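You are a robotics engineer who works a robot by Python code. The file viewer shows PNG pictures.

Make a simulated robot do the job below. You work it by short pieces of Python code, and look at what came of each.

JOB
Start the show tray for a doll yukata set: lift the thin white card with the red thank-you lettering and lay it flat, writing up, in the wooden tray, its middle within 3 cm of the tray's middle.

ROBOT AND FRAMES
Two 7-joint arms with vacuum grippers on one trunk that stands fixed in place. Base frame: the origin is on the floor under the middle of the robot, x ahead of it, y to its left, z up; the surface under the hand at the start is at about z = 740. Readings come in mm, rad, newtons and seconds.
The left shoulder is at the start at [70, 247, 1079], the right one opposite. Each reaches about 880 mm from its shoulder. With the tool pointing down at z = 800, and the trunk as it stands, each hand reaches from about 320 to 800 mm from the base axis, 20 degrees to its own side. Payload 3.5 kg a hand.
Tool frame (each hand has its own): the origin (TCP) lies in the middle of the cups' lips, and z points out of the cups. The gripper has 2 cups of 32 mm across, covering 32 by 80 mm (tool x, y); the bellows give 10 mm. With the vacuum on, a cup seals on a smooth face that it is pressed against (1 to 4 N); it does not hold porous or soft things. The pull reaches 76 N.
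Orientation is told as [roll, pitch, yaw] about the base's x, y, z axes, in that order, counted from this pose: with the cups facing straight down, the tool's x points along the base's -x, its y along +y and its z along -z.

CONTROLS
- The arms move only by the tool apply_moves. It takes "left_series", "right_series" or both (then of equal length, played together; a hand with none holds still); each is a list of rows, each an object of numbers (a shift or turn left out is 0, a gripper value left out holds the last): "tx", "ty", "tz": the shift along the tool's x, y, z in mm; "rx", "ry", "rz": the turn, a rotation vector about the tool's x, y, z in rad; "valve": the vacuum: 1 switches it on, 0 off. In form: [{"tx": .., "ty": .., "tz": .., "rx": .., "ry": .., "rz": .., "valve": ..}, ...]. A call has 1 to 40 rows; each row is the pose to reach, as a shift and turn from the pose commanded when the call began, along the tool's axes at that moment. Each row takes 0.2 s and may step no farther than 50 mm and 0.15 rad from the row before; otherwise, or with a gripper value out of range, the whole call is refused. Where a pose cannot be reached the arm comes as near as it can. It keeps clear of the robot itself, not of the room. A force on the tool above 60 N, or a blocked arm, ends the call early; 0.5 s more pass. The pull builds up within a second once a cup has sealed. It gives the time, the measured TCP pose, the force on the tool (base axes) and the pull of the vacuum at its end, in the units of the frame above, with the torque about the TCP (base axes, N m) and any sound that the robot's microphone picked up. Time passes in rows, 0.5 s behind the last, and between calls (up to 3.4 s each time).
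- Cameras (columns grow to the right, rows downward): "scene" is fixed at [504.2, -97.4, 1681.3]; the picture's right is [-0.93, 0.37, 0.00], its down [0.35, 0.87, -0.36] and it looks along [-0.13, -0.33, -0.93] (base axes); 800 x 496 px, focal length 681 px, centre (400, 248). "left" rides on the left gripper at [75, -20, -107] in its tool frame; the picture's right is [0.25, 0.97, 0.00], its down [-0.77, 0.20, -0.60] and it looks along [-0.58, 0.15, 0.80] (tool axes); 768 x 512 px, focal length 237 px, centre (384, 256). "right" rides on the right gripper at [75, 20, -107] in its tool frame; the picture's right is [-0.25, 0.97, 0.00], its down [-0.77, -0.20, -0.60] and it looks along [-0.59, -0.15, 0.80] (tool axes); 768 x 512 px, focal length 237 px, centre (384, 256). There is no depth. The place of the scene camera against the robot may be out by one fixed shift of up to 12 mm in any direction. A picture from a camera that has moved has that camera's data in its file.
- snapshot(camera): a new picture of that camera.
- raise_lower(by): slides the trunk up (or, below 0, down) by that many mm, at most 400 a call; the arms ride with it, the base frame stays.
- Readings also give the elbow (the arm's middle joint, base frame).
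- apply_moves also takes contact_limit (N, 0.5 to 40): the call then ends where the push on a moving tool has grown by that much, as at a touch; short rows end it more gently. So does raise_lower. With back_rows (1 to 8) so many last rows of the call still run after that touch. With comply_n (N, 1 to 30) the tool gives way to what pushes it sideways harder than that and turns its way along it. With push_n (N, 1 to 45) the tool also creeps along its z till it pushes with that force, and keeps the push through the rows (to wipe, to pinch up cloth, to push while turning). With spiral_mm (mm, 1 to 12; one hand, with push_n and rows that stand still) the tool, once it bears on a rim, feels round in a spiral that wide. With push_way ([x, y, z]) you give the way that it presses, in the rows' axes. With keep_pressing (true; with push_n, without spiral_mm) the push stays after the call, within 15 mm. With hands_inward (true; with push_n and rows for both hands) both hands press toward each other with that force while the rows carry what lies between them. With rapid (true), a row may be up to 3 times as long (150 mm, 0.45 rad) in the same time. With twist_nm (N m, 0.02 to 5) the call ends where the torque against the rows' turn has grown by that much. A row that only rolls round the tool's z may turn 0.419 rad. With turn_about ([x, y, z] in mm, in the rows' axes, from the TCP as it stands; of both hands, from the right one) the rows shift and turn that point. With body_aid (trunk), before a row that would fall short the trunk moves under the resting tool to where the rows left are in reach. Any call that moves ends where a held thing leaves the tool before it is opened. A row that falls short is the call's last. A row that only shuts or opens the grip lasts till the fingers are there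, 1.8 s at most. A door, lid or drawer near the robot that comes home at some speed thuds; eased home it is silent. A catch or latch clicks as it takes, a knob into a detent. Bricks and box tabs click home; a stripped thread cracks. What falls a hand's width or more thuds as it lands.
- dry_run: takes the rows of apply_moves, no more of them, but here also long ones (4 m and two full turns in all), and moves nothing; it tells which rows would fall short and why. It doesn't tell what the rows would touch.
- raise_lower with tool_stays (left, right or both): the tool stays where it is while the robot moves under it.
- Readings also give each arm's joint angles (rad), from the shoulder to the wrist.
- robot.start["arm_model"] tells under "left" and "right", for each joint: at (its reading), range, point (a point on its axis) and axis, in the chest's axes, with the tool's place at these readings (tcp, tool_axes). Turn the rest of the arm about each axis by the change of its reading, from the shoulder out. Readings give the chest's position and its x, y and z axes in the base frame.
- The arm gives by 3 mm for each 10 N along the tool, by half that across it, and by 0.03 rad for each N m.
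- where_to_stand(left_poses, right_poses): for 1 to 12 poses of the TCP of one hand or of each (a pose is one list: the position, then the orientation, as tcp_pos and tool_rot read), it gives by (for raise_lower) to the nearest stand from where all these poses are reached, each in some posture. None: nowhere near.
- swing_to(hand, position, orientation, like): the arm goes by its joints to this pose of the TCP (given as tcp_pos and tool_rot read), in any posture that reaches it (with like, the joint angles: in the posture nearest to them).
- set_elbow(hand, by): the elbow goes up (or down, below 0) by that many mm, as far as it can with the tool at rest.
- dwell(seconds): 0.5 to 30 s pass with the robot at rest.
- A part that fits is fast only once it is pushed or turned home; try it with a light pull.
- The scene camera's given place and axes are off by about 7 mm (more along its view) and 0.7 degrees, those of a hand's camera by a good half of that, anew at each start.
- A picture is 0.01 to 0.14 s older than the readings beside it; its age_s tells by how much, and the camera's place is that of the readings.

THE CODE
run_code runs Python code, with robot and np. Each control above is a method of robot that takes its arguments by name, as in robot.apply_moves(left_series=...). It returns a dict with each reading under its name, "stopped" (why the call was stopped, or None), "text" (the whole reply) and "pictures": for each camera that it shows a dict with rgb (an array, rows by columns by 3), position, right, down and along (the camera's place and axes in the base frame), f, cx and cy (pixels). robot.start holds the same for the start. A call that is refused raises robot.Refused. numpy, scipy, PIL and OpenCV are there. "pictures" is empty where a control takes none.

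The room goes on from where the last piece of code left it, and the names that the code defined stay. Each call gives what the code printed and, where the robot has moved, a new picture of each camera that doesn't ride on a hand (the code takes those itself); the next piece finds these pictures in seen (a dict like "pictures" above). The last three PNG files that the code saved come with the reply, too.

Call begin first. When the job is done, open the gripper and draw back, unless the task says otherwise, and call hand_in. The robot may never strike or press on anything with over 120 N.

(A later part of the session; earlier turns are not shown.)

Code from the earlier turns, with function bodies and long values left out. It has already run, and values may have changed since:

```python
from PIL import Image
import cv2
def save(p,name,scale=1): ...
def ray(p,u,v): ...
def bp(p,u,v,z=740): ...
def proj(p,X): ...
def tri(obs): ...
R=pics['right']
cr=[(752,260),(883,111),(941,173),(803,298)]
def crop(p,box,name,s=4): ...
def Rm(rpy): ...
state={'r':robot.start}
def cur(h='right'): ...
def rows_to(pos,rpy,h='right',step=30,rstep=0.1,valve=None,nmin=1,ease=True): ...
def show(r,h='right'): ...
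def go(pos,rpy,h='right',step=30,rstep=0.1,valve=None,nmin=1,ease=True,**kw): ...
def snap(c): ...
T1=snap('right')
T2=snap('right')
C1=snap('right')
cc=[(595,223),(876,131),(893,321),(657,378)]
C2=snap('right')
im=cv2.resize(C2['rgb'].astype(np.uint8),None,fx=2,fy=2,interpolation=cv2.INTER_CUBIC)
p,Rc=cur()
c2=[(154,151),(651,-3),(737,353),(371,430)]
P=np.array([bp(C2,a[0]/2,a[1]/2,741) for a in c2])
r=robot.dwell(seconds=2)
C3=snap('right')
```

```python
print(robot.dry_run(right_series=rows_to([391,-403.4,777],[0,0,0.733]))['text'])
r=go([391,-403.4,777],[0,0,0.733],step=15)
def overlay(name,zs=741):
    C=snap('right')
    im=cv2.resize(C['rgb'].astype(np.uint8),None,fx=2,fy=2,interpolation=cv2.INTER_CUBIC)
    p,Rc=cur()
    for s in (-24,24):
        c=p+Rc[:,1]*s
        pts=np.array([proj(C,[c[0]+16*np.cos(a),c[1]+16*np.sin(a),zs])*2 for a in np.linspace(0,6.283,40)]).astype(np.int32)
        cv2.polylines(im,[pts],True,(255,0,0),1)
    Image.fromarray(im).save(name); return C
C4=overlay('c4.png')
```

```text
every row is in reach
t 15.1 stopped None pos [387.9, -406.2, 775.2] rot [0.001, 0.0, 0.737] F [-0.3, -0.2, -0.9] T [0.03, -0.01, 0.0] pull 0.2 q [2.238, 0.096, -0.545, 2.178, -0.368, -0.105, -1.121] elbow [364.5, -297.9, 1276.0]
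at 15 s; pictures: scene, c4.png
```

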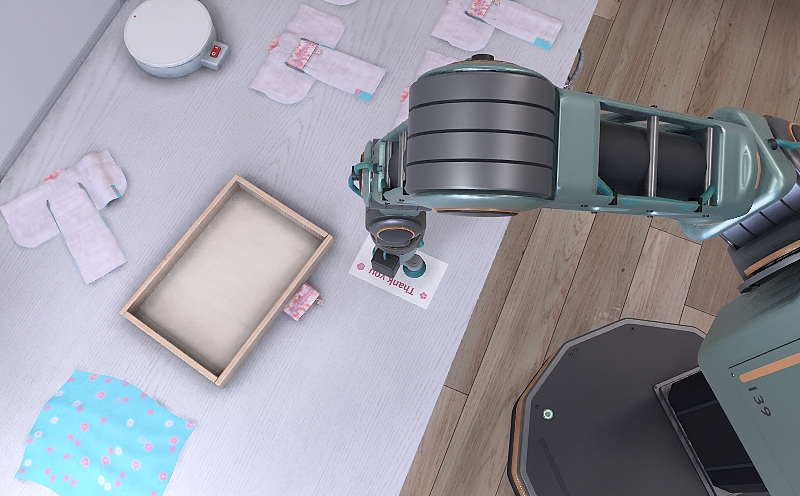

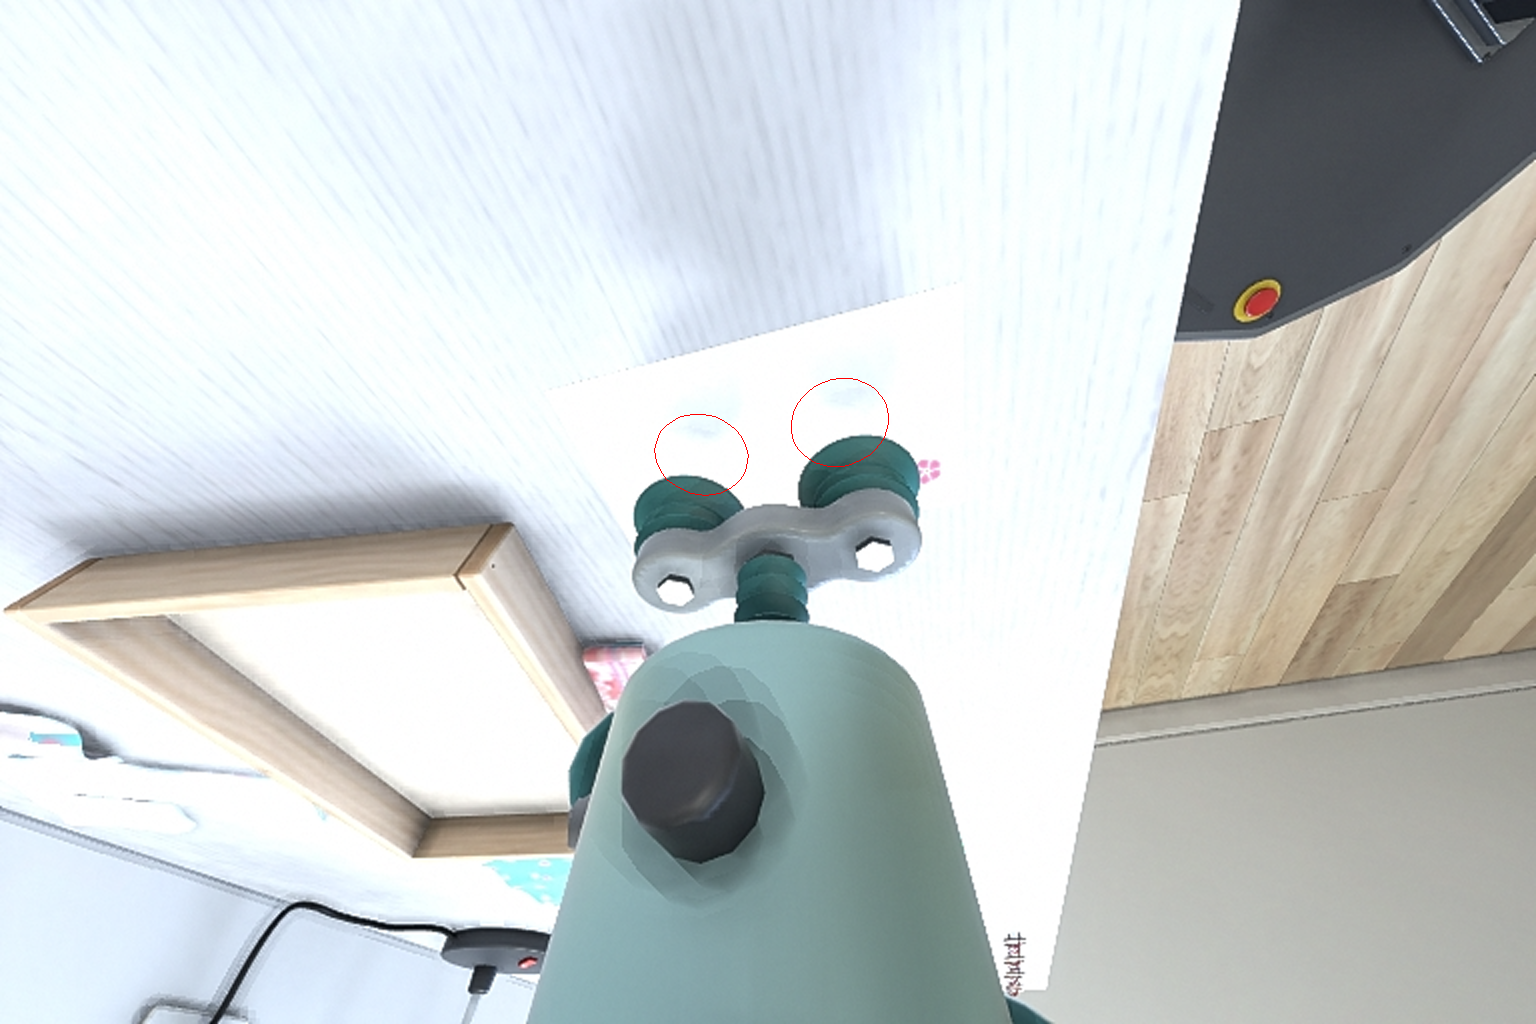

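```python
print(bp(C4,548/2,390/2,741),bp(C4,965/2,282/2,741))
r=go([390.5,-404,754],[0,0,0.733],step=8,contact_limit=4)
if not r['stopped']:
    p,_=cur()
    r=go([390.5,-404,732],[0,0,0.733],step=1.2,ease=False,contact_limit=4)
C5=overlay('c5.png')
```

```text
[ 403.9 -476.2  741. ] [ 319.3 -381.4  741. ]
t 16.6 stopped None pos [393.5, -402.0, 752.7] rot [0.002, -0.002, 0.727] F [0.2, 1.5, 0.5] T [-0.01, -0.03, 0.03] pull 0.0 q [2.175, 0.106, -0.513, 2.149, -0.361, -0.068, -1.091] elbow [377.4, -299.9, 1259.6]
t 20.7 stopped None pos [390.8, -405.4, 733.6] rot [0.002, 0.0, 0.737] F [-0.1, 0.3, 3.5] T [0.01, 0.01, 0.04] pull 0.0 q [2.121, 0.127, -0.501, 2.126, -0.36, -0.031, -1.105] elbow [385.6, -305.4, 1242.3]
at 21 s; pictures: scene, c5.png
```

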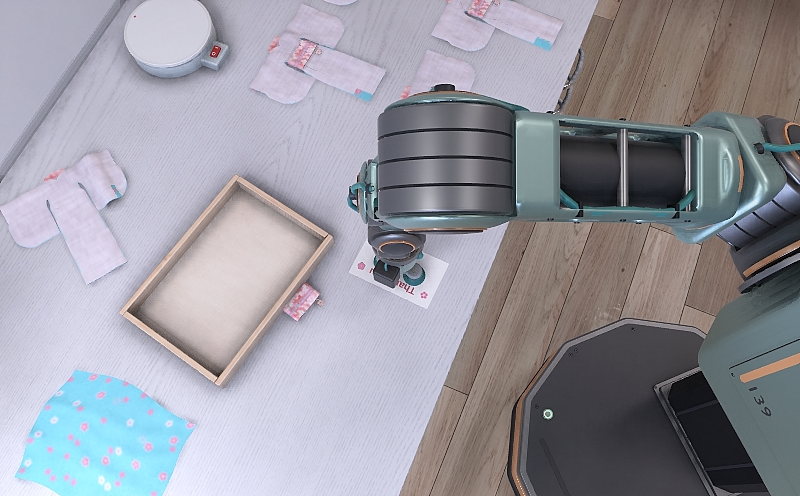

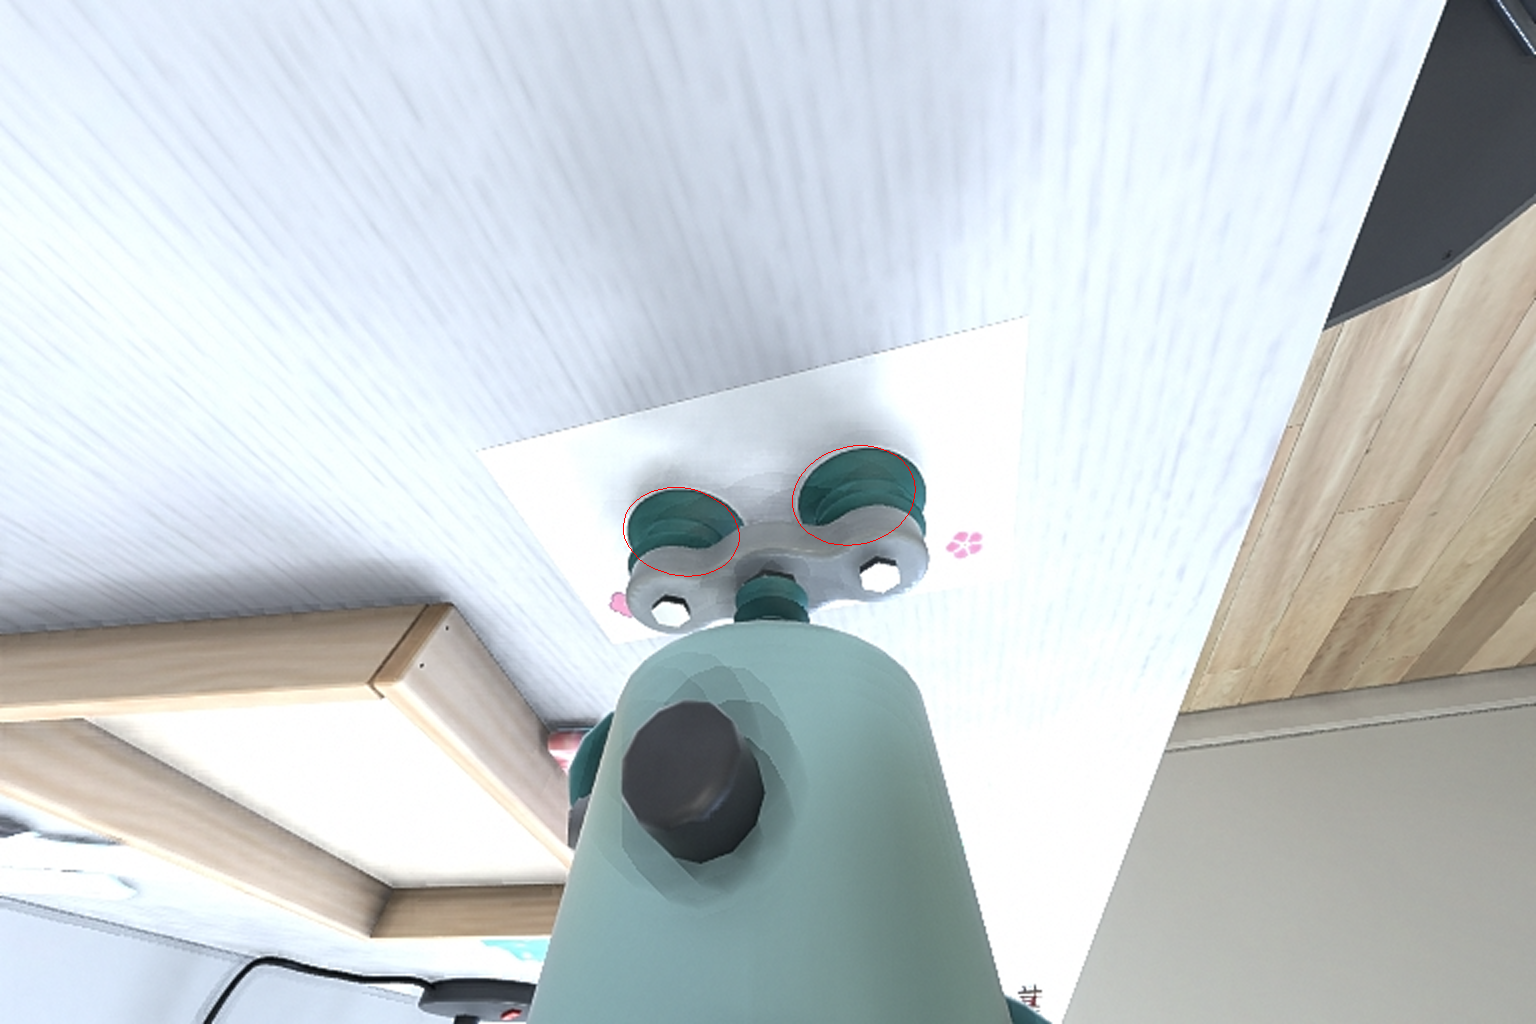

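```python
r=robot.apply_moves(right_series=[{'valve':1}]*6); state['r']=r; show(r)
```

```text
t 22.5 stopped None pos [390.7, -405.4, 733.6] rot [0.002, 0.0, 0.737] F [0.7, 0.4, 3.4] T [0.01, 0.02, -0.01] pull 9.0 q [2.121, 0.127, -0.501, 2.126, -0.36, -0.031, -1.105] elbow [385.6, -305.4, 1242.3]
at 23 s; pictures: scene
```

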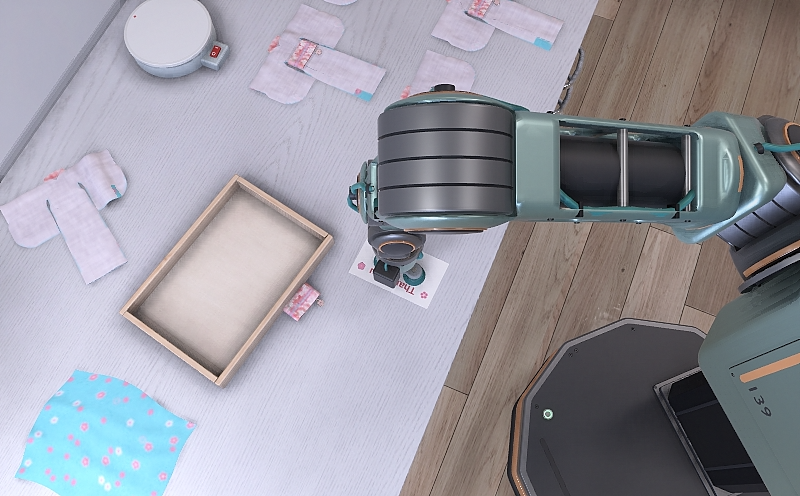

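```python
r=robot.dwell(seconds=1); state['r']=r; show(r)
r=robot.apply_moves(right_series=[{'tz':-2.0*i} for i in range(1,14)]); state['r']=r; show(r)
C6=snap('right'); save(C6,'c6.png',2)
```

```text
t 23.5 stopped None pos [390.7, -405.4, 733.6] rot [0.002, 0.0, 0.737] F [0.3, -0.7, 3.3] T [-0.04, -0.01, -0.04] pull 9.0 q [2.121, 0.127, -0.501, 2.126, -0.36, -0.031, -1.105] elbow [385.6, -305.4, 1242.3]
t 26.4 stopped None pos [390.4, -404.5, 758.6] rot [0.002, 0.0, 0.737] F [-0.5, 0.5, -0.3] T [0.02, -0.04, -0.02] pull 9.2 q [2.19, 0.108, -0.524, 2.159, -0.363, -0.073, -1.112] elbow [374.3, -302.1, 1263.1]
at 26 s; pictures: scene, c6.png
```

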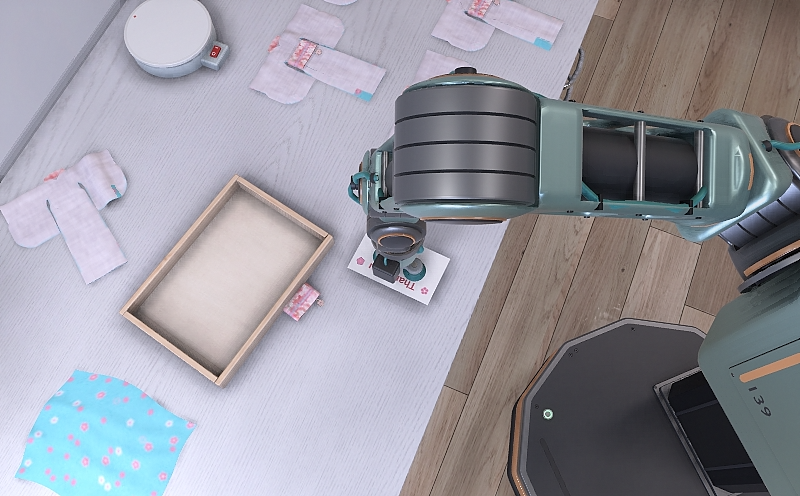

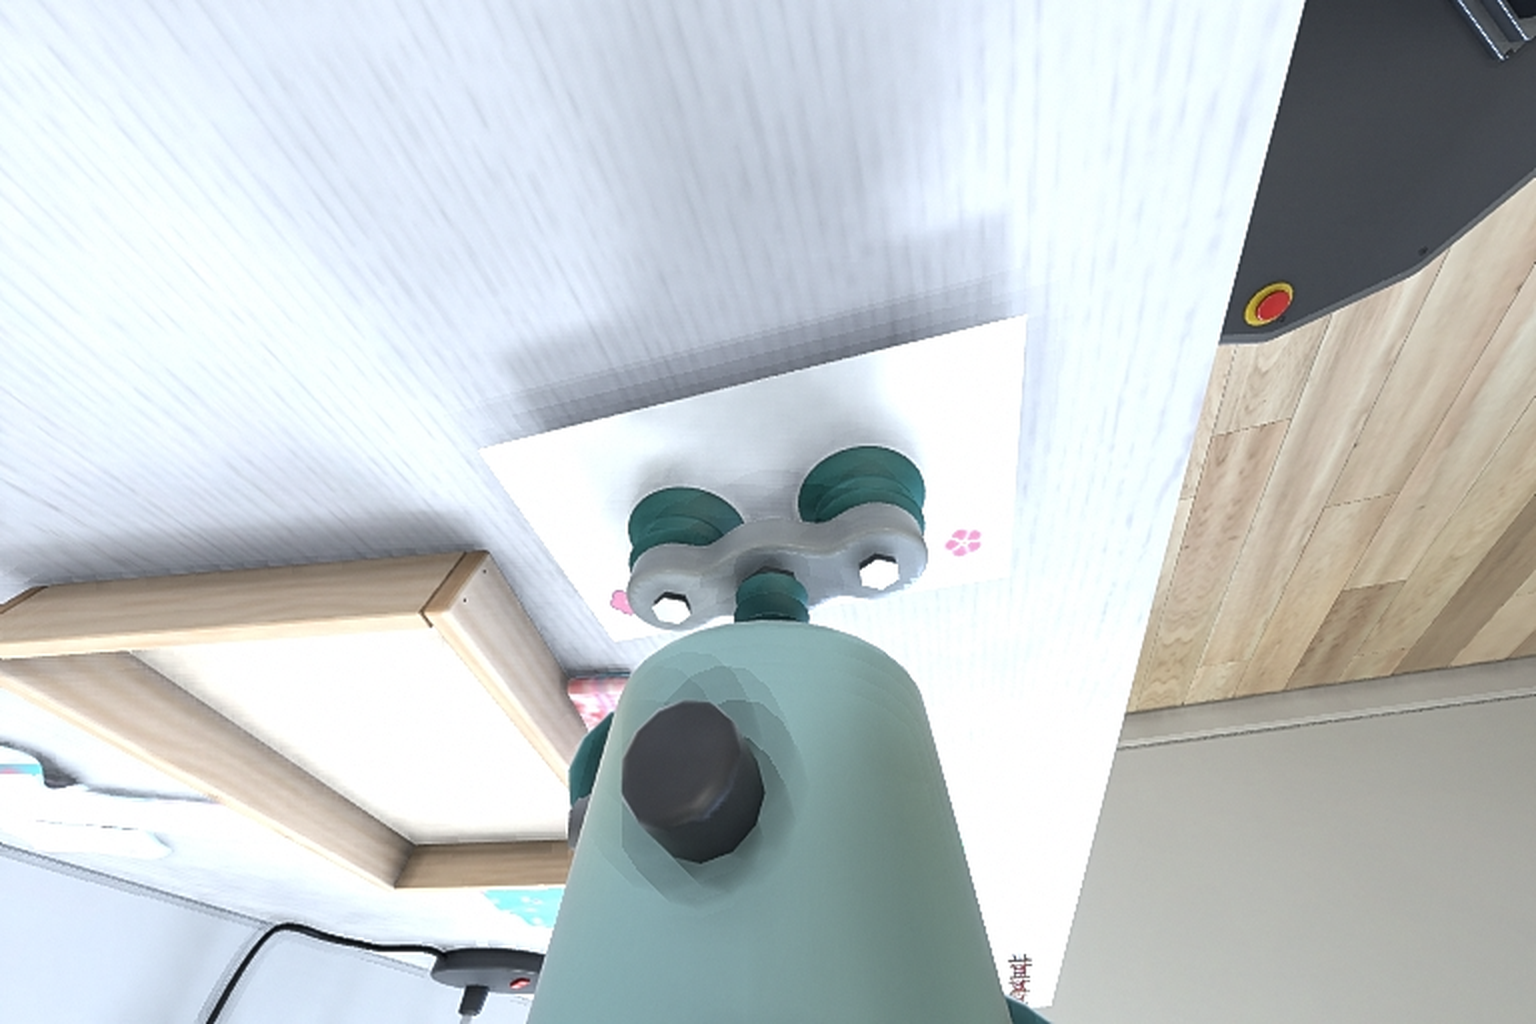

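```python
r=go([390.5,-404.5,820],[0,0,0.733],step=12)
if not r['stopped'] and r['right_pull']>5:
    print(robot.dry_run(right_series=rows_to([621,-478,820],[0,0,0.592]))['text'])
    r=go([621,-478,820],[0,0,0.592],step=15)
C7=snap('right'); save(C7,'c7.png',2)
```

```text
t 28.5 stopped None pos [389.7, -404.1, 820.3] rot [0.002, 0.0, 0.737] F [0.2, -1.0, -0.2] T [0.0, -0.01, 0.04] pull 8.7 q [2.358, 0.045, -0.592, 2.218, -0.386, -0.204, -1.126] elbow [336.8, -277.6, 1314.5]
every row is in reach
t 33.9 stopped None pos [618.4, -478.2, 820.2] rot [-0.006, 0.0, 0.586] F [0.4, -0.5, -0.1] T [-0.04, 0.01, 0.02] pull 8.5 q [2.047, 0.26, -0.408, 1.213, -0.353, -0.796, -0.742] elbow [388.9, -350.6, 1209.8]
at 34 s; pictures: scene, c7.png
```

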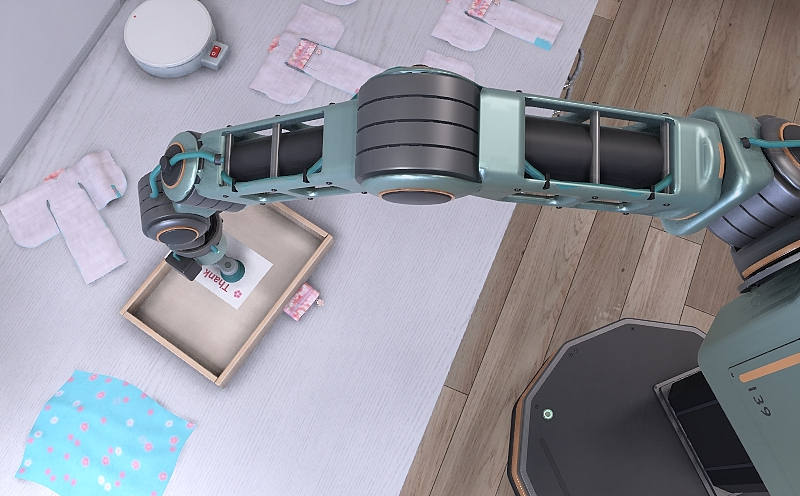

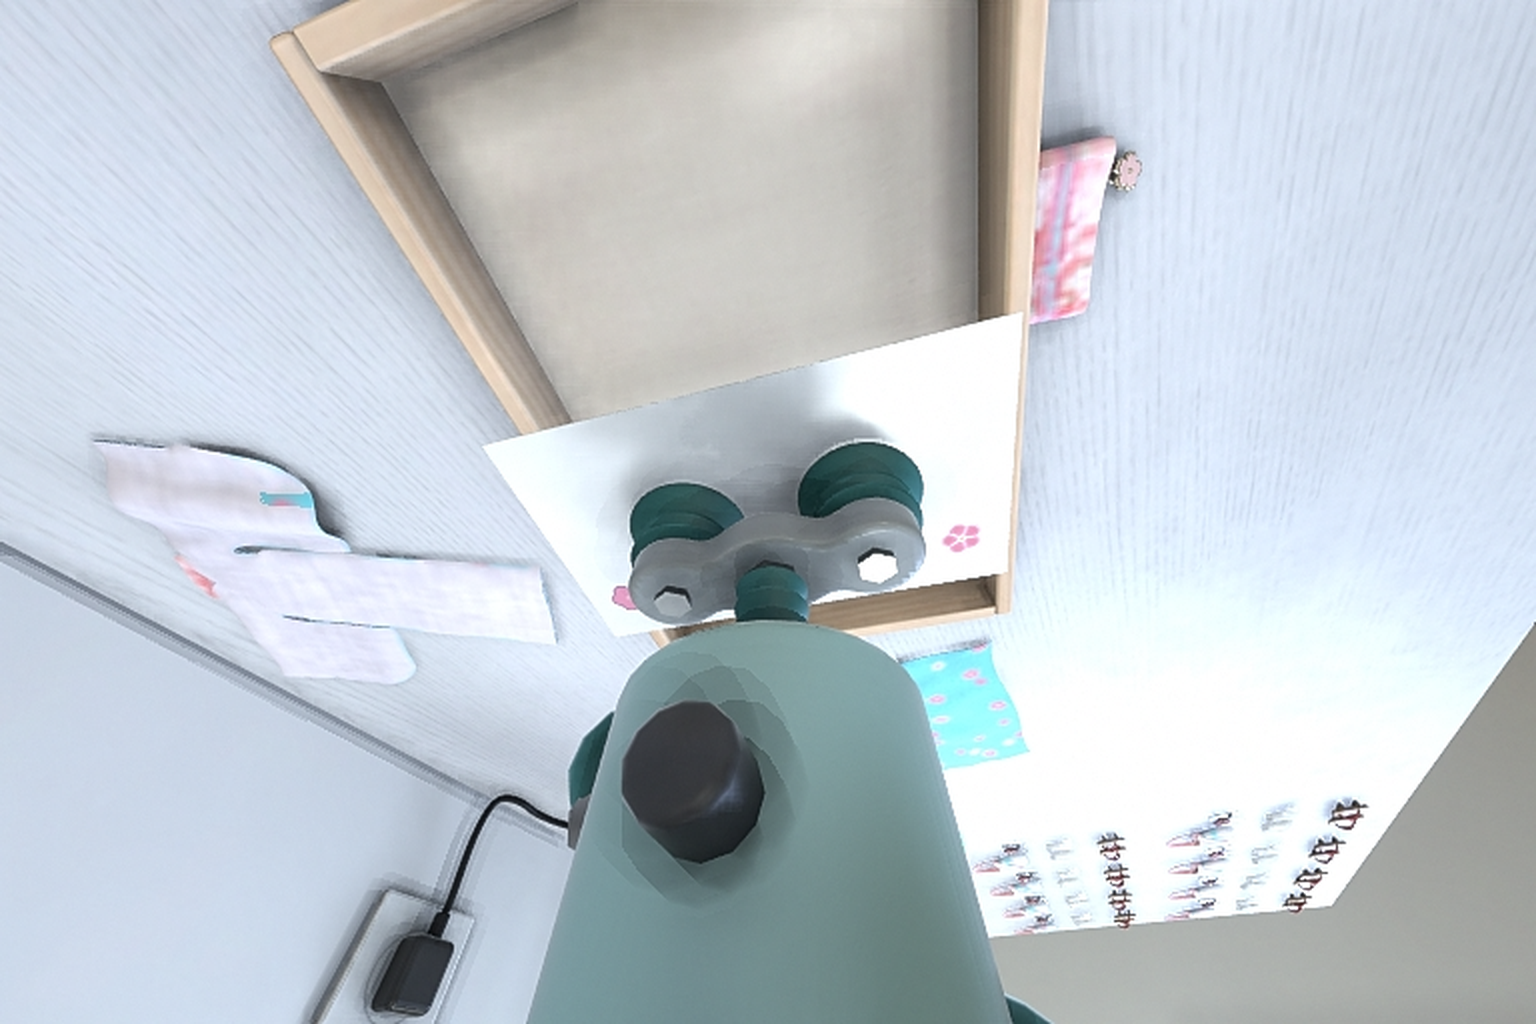

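```python
print('rim corners',bp(C7,271/2,37/2,770),bp(C7,1011/2,613/2,770))
print(tri([(C7,271/2,37/2),(T1,501/2,147/2),(C4,4/2,610/2)]))
print('floor corner',tri([(C7,382/2,82/2),(C4,165/2,615/2)]) )
r=go([620.5,-478,775],[0,0,0.592],step=8,contact_limit=3)
C8=snap('right'); save(C8,'c8.png',2)
```

```text
rim corners [ 562.8 -624.   770. ] [ 678.6 -331.6  770. ]
(array([ 563.7, -625.8,  767.4]), [array([0.9, 1.8]), array([-0.3, -1. ]), array([0.1, 0.2])])
floor corner (array([ 566.2, -598.8,  756.7]), [array([19.1, 11.1]), array([-16.5,  -0.3])])
t 36.4 stopped None pos [624.1, -479.0, 775.4] rot [-0.003, 0.001, 0.593] F [0.8, 0.0, -0.2] T [-0.03, 0.01, 0.01] pull 8.9 q [1.941, 0.279, -0.377, 1.148, -0.347, -0.757, -0.742] elbow [400.4, -354.6, 1173.5]
at 36 s; pictures: scene, c8.png
```

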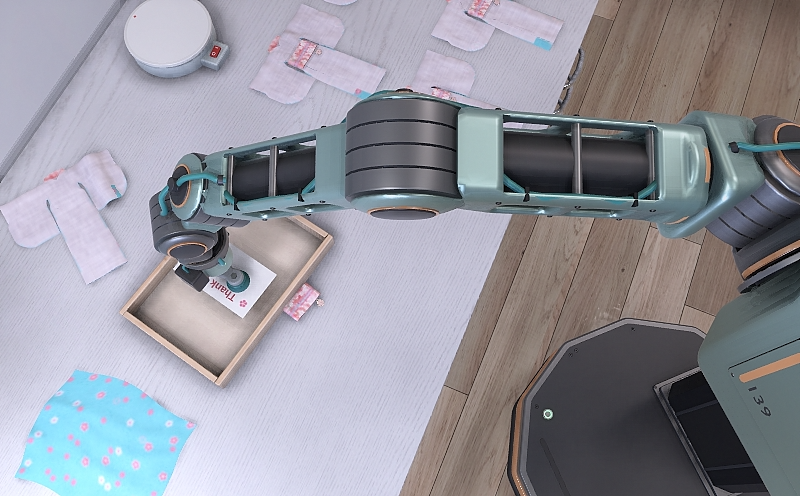

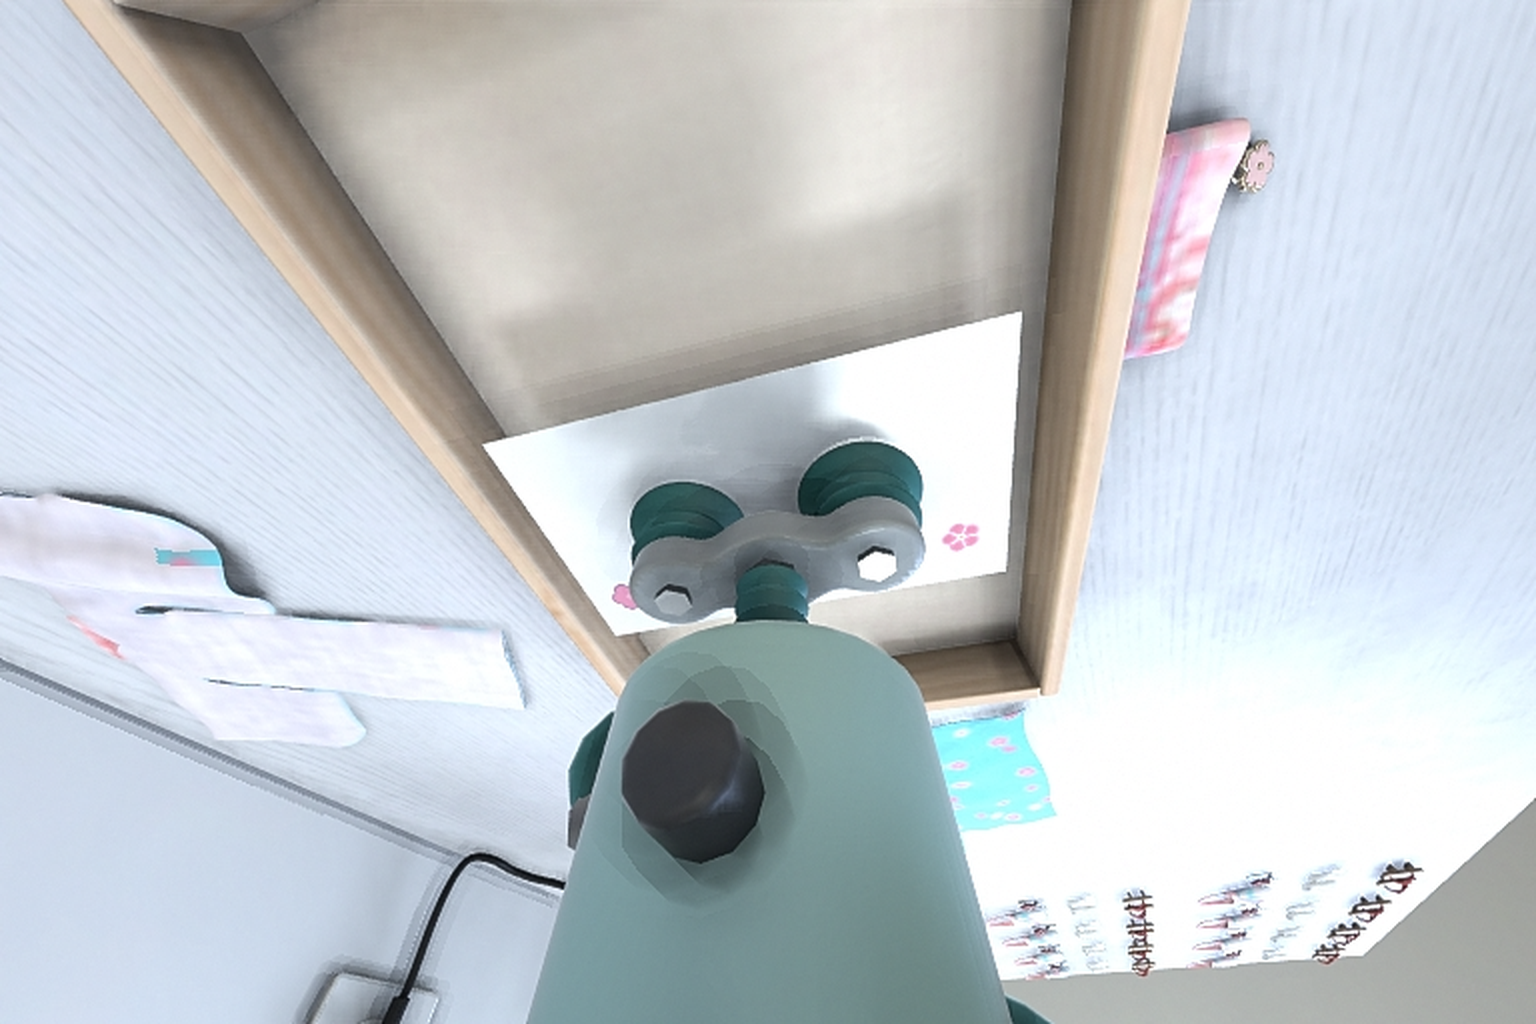

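```python
ey=np.array([-np.sin(0.592),np.cos(0.592),0]); c0=np.array([621,-478,0])
for n,(u,v,z) in {'cardL':(483,445,778.5),'cardR':(1021,311,778.5),'floorL':(480,400,744),'floorR':(1043,311,744),'outL':(441,472,768),'outR':(1133,311,765)}.items():
    print(n,((bp(C8,u/2,v/2,z)-c0)@ey).round(1))
r=go([622,-478,752],[0,0,0.592],step=4,contact_limit=2.5)
if not r['stopped']:
    p,_=cur()
    r=robot.apply_moves(right_series=[{'tz':1.0*i} for i in range(1,19)],contact_limit=2.5); state['r']=r; show(r)
C9=snap('right'); save(C9,'c9.png',2)
```

```text
cardL -66.1
cardR 62.2
floorL -85.2
floorR 82.7
outL -91.6
outR 93.5
t 38.5 stopped None pos [622.1, -477.8, 752.8] rot [0.0, -0.006, 0.594] F [-0.6, -0.7, -0.5] T [0.01, -0.01, -0.03] pull 8.2 q [1.897, 0.286, -0.361, 1.136, -0.349, -0.724, -0.742] elbow [400.7, -357.8, 1157.8]
t 41.8 stopped stopped in row 14 (right hand): the force on the tool changed by as much as was asked; the commanded pose now lies on the row's line, as far along as the tool got pos [621.1, -477.0, 741.0] rot [0.0, -0.006, 0.594] F [0.0, 0.1, 1.6] T [0.01, 0.01, -0.02] pull 8.6 q [1.871, 0.29, -0.354, 1.119, -0.346, -0.717, -0.738] elbow [404.0, -359.2, 1151.2]
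at 42 s; pictures: scene, c9.png
```

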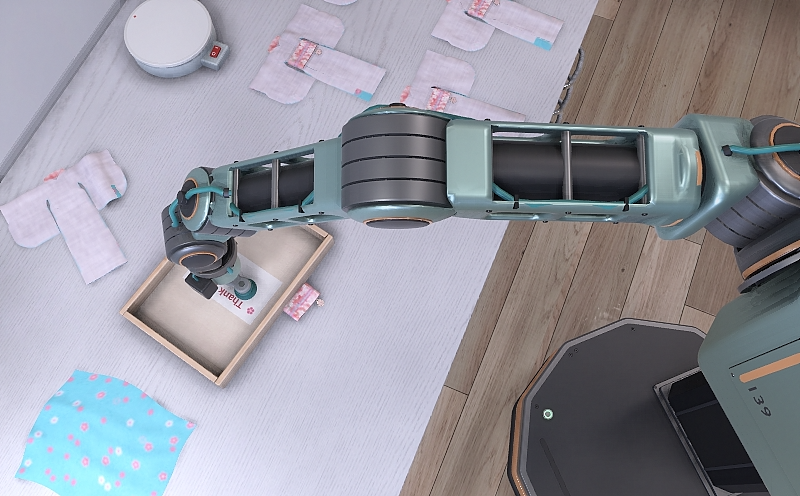

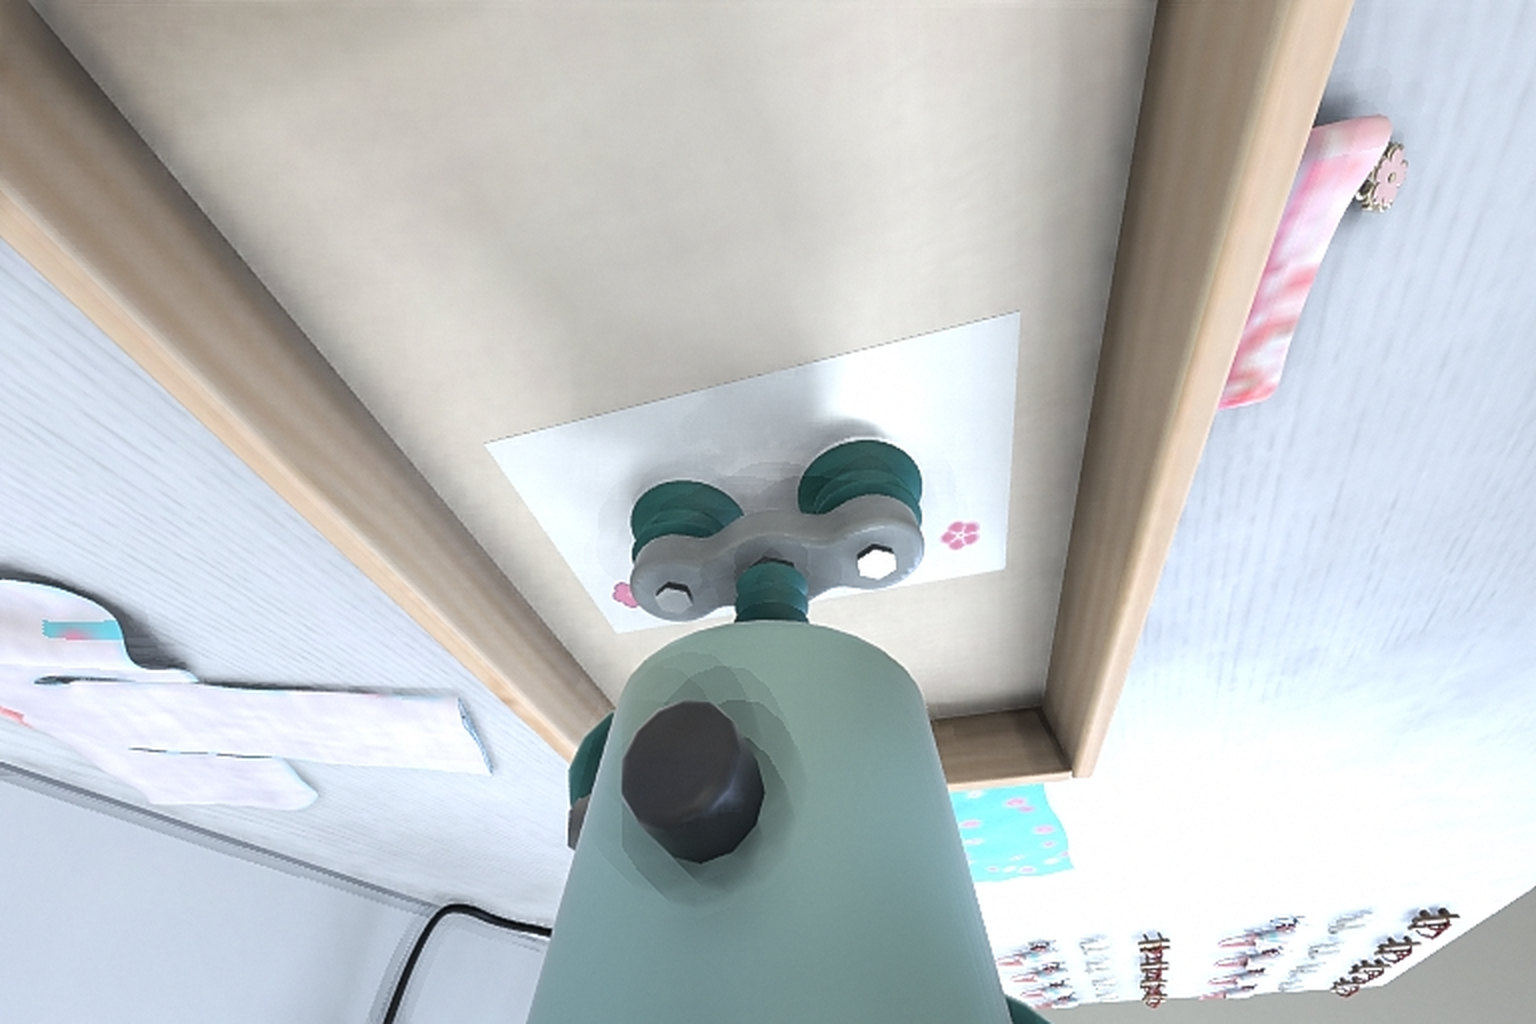

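```python
r=robot.apply_moves(right_series=[{'valve':0}]*7); state['r']=r; show(r)
if r['right_pull']<1:
    r=robot.apply_moves(right_series=[{'tz':-z} for z in [1,2,3,4,6,8,10,13,16,20,25,30,36,42]]); state['r']=r; show(r)
C10=snap('right'); save(C10,'c10.png',2)
```

```text
t 43.9 stopped None pos [621.1, -477.0, 741.2] rot [0.0, -0.006, 0.594] F [0.1, -0.7, 0.9] T [0.03, 0.02, -0.04] pull 0.0 q [1.871, 0.29, -0.354, 1.119, -0.347, -0.719, -0.738] elbow [404.0, -359.2, 1151.2]
t 47.2 stopped None pos [619.7, -477.6, 782.4] rot [0.0, -0.004, 0.594] F [0.1, -0.3, -0.5] T [-0.02, -0.01, 0.0] pull 0.1 q [1.965, 0.276, -0.384, 1.176, -0.354, -0.754, -0.745] elbow [395.9, -354.8, 1181.4]
at 47 s; pictures: scene, c10.png
```

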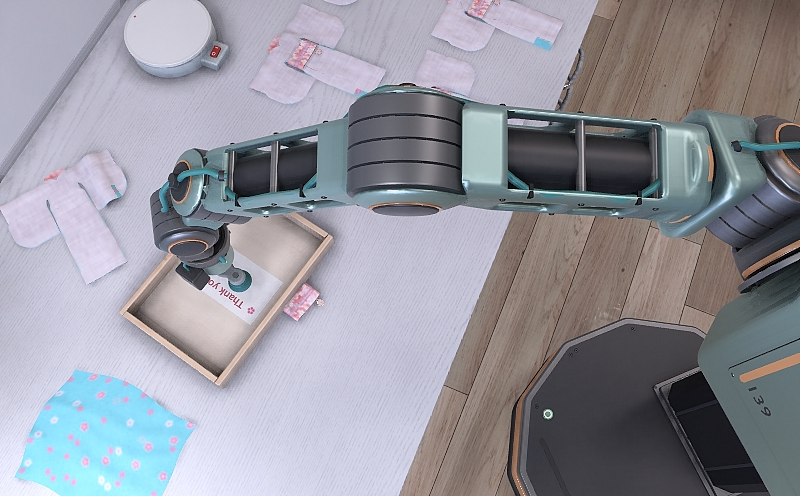

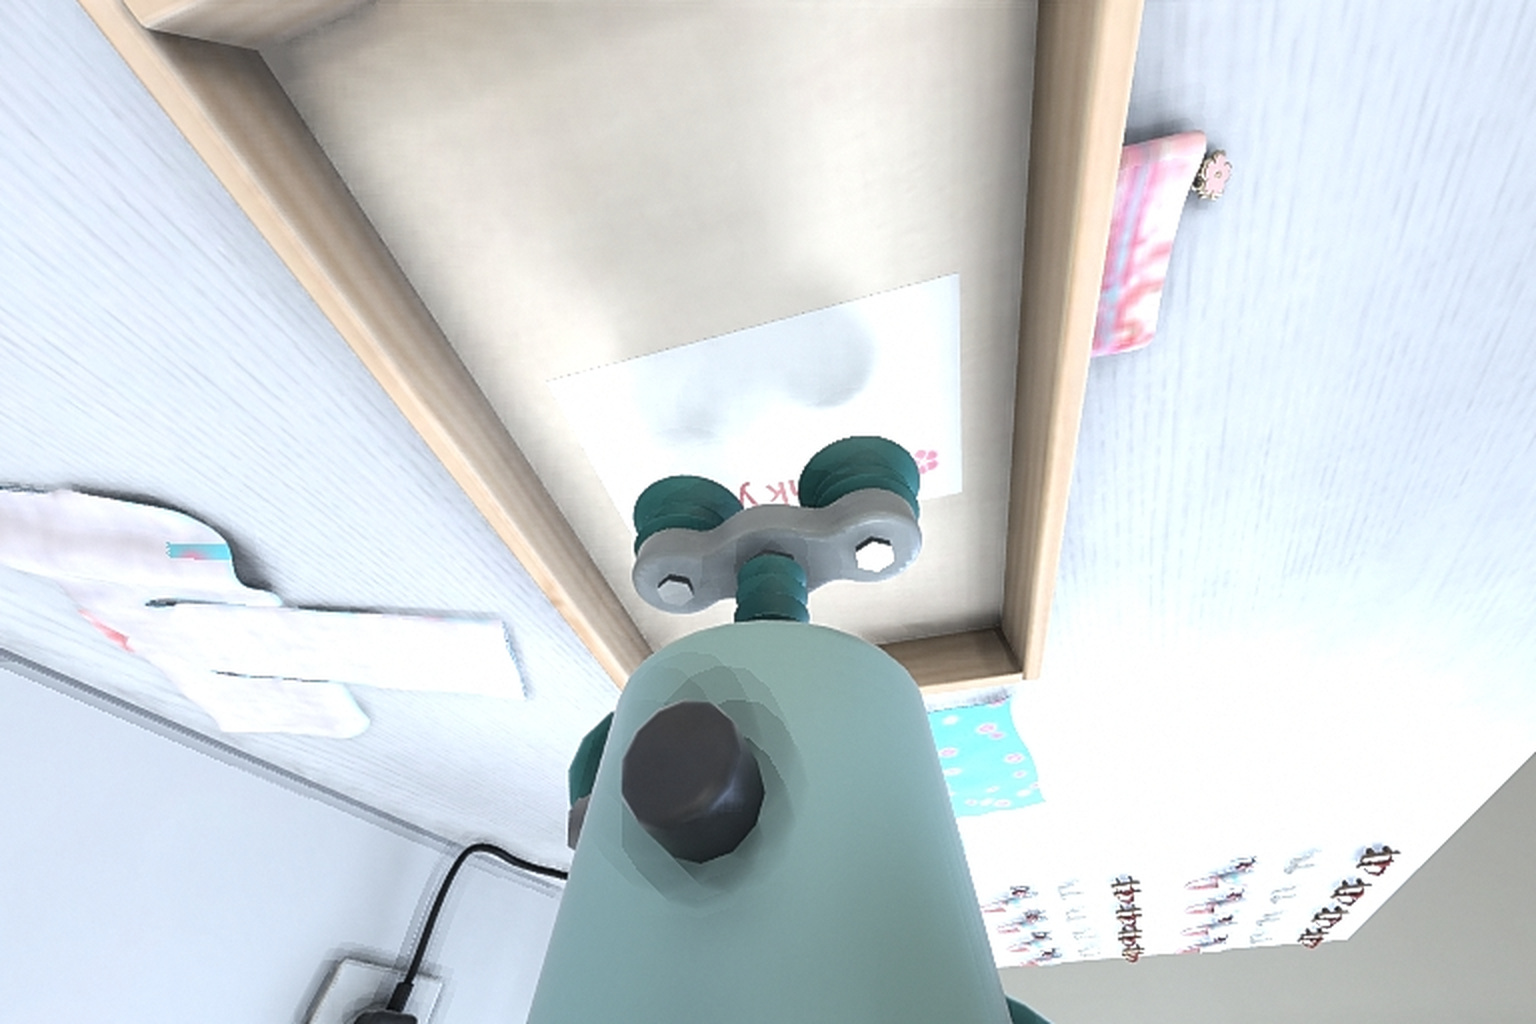

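```python
r=go([615,-480,930],[0,0,0.6],step=20)
F1=snap('right'); save(F1,'f1.png',2)
print(robot.dry_run(right_series=rows_to([360,-530,965],[0,0,0]))['text'])
r=go([360,-530,965],[0,0,0],step=25)
r=robot.dwell(seconds=2); state['r']=r
F2=snap('scene'); save(F2,'f2.png',2)
```

```text
t 50.0 stopped None pos [618.0, -481.4, 930.2] rot [0.0, -0.004, 0.594] F [0.4, -0.7, 0.0] T [0.0, -0.02, 0.03] pull 0.0 q [2.246, 0.246, -0.452, 1.229, -0.382, -0.976, -0.742] elbow [356.6, -347.1, 1270.3]
every row is in reach
t 53.6 stopped None pos [358.9, -530.4, 967.6] rot [0.001, 0.004, 0.004] F [0.1, -0.7, 0.2] T [0.0, 0.01, -0.02] pull 0.0 q [2.731, 0.173, -0.874, 2.044, -0.265, -0.688, -0.7] elbow [228.0, -331.6, 1390.3]
at 56 s; pictures: scene, f1.png, f2.png
```

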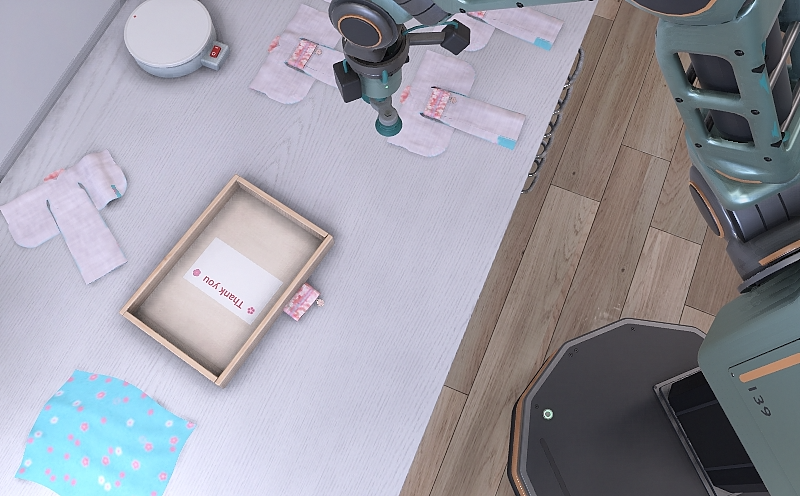

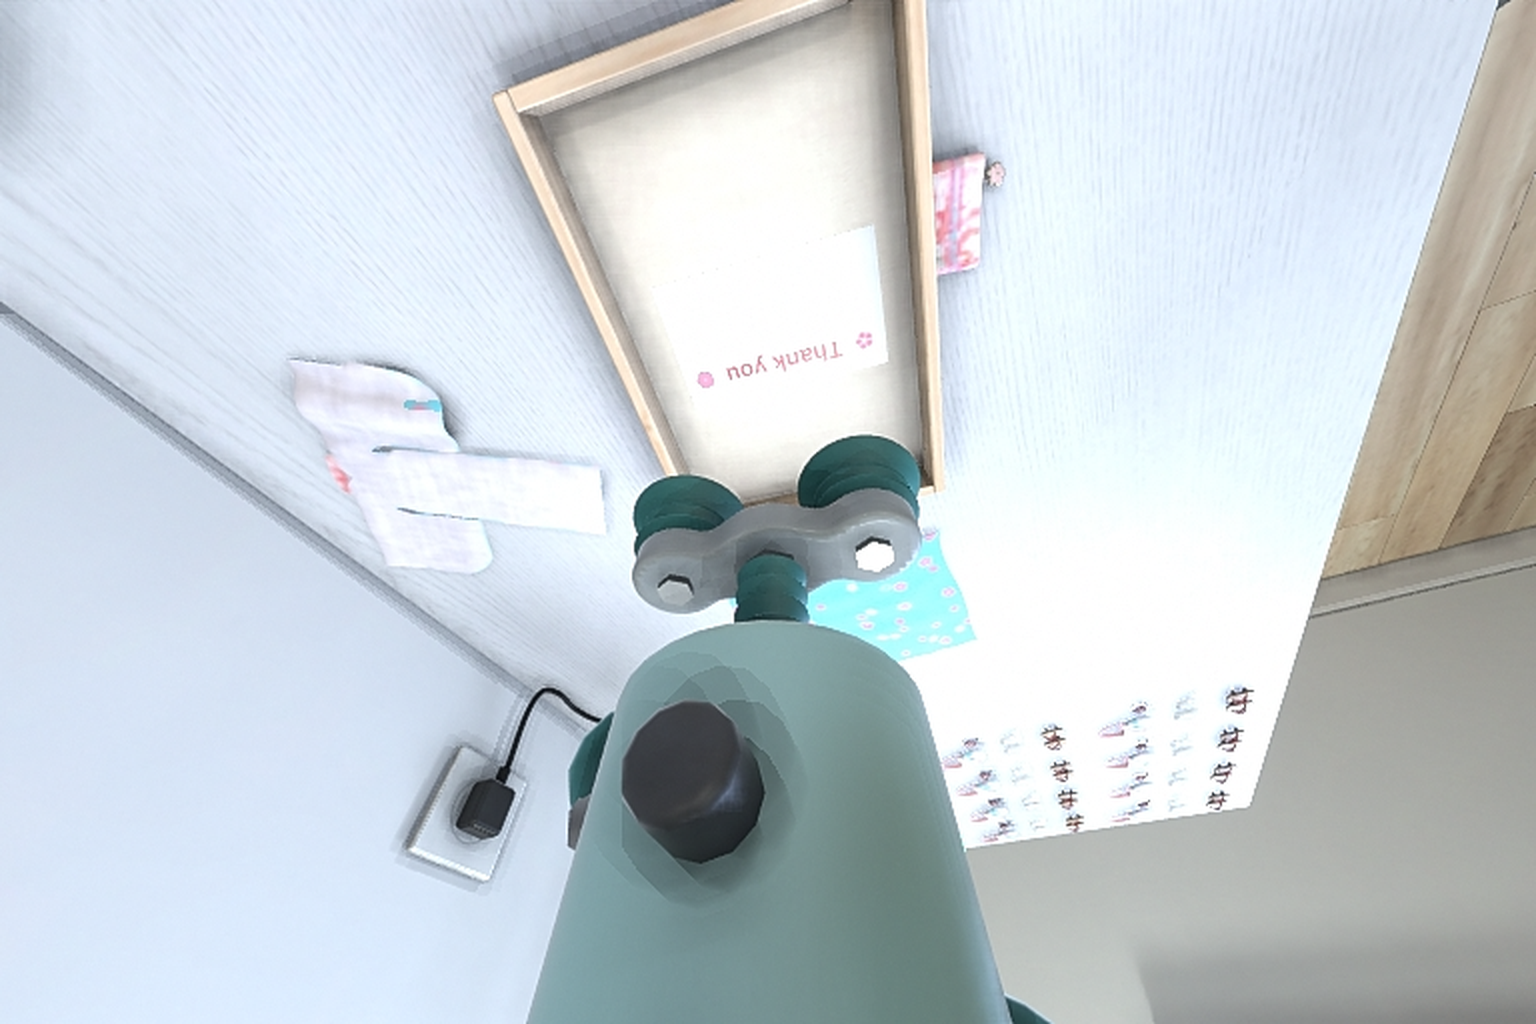

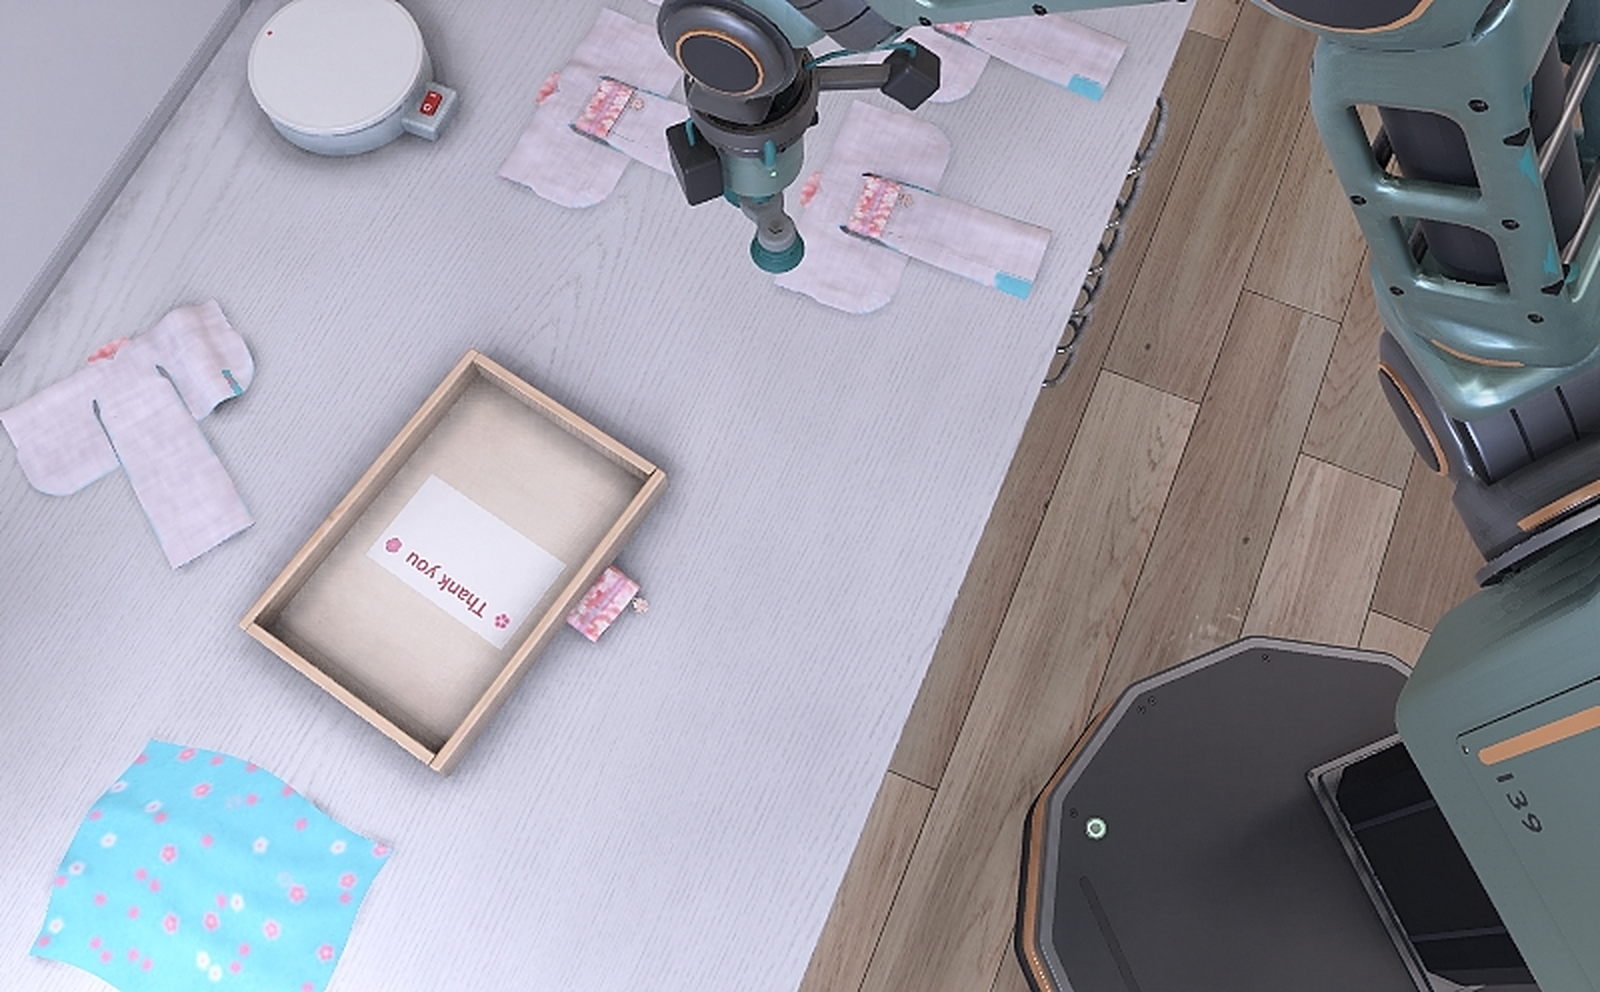

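```python
cs=np.mean([bp(F2,u/2,v/2,744) for u,v in [(433,474),(566,565),(500,650),(366,554)]],0)
ts=np.mean([bp(F2,u/2,v/2,768) for u,v in [(473,349),(668,475),(443,774),(241,626)]],0)
print('scene',cs,ts,np.linalg.norm((cs-ts)[:2]))
ch=np.mean([bp(F1,u/2,v/2,744) for u,v in [(650,286),(874,225),(889,362),(696,407)]],0)
th=np.mean([bp(F1,u/2,v/2,768) for u,v in [(494,95),(943,490)]],0)
print('hand',ch,th,np.linalg.norm((ch-th)[:2]))
```

```text
scene [ 614.3 -472.6  744. ] [ 613.7 -472.4  768. ] 0.6470312500065157
hand [ 619.9 -474.1  744. ] [ 621.  -476.2  768. ] 2.3409534166294663
at 56 s; pictures: none, as the robot has not moved
```

Request:
hand_in()

```text
Handed in.
```

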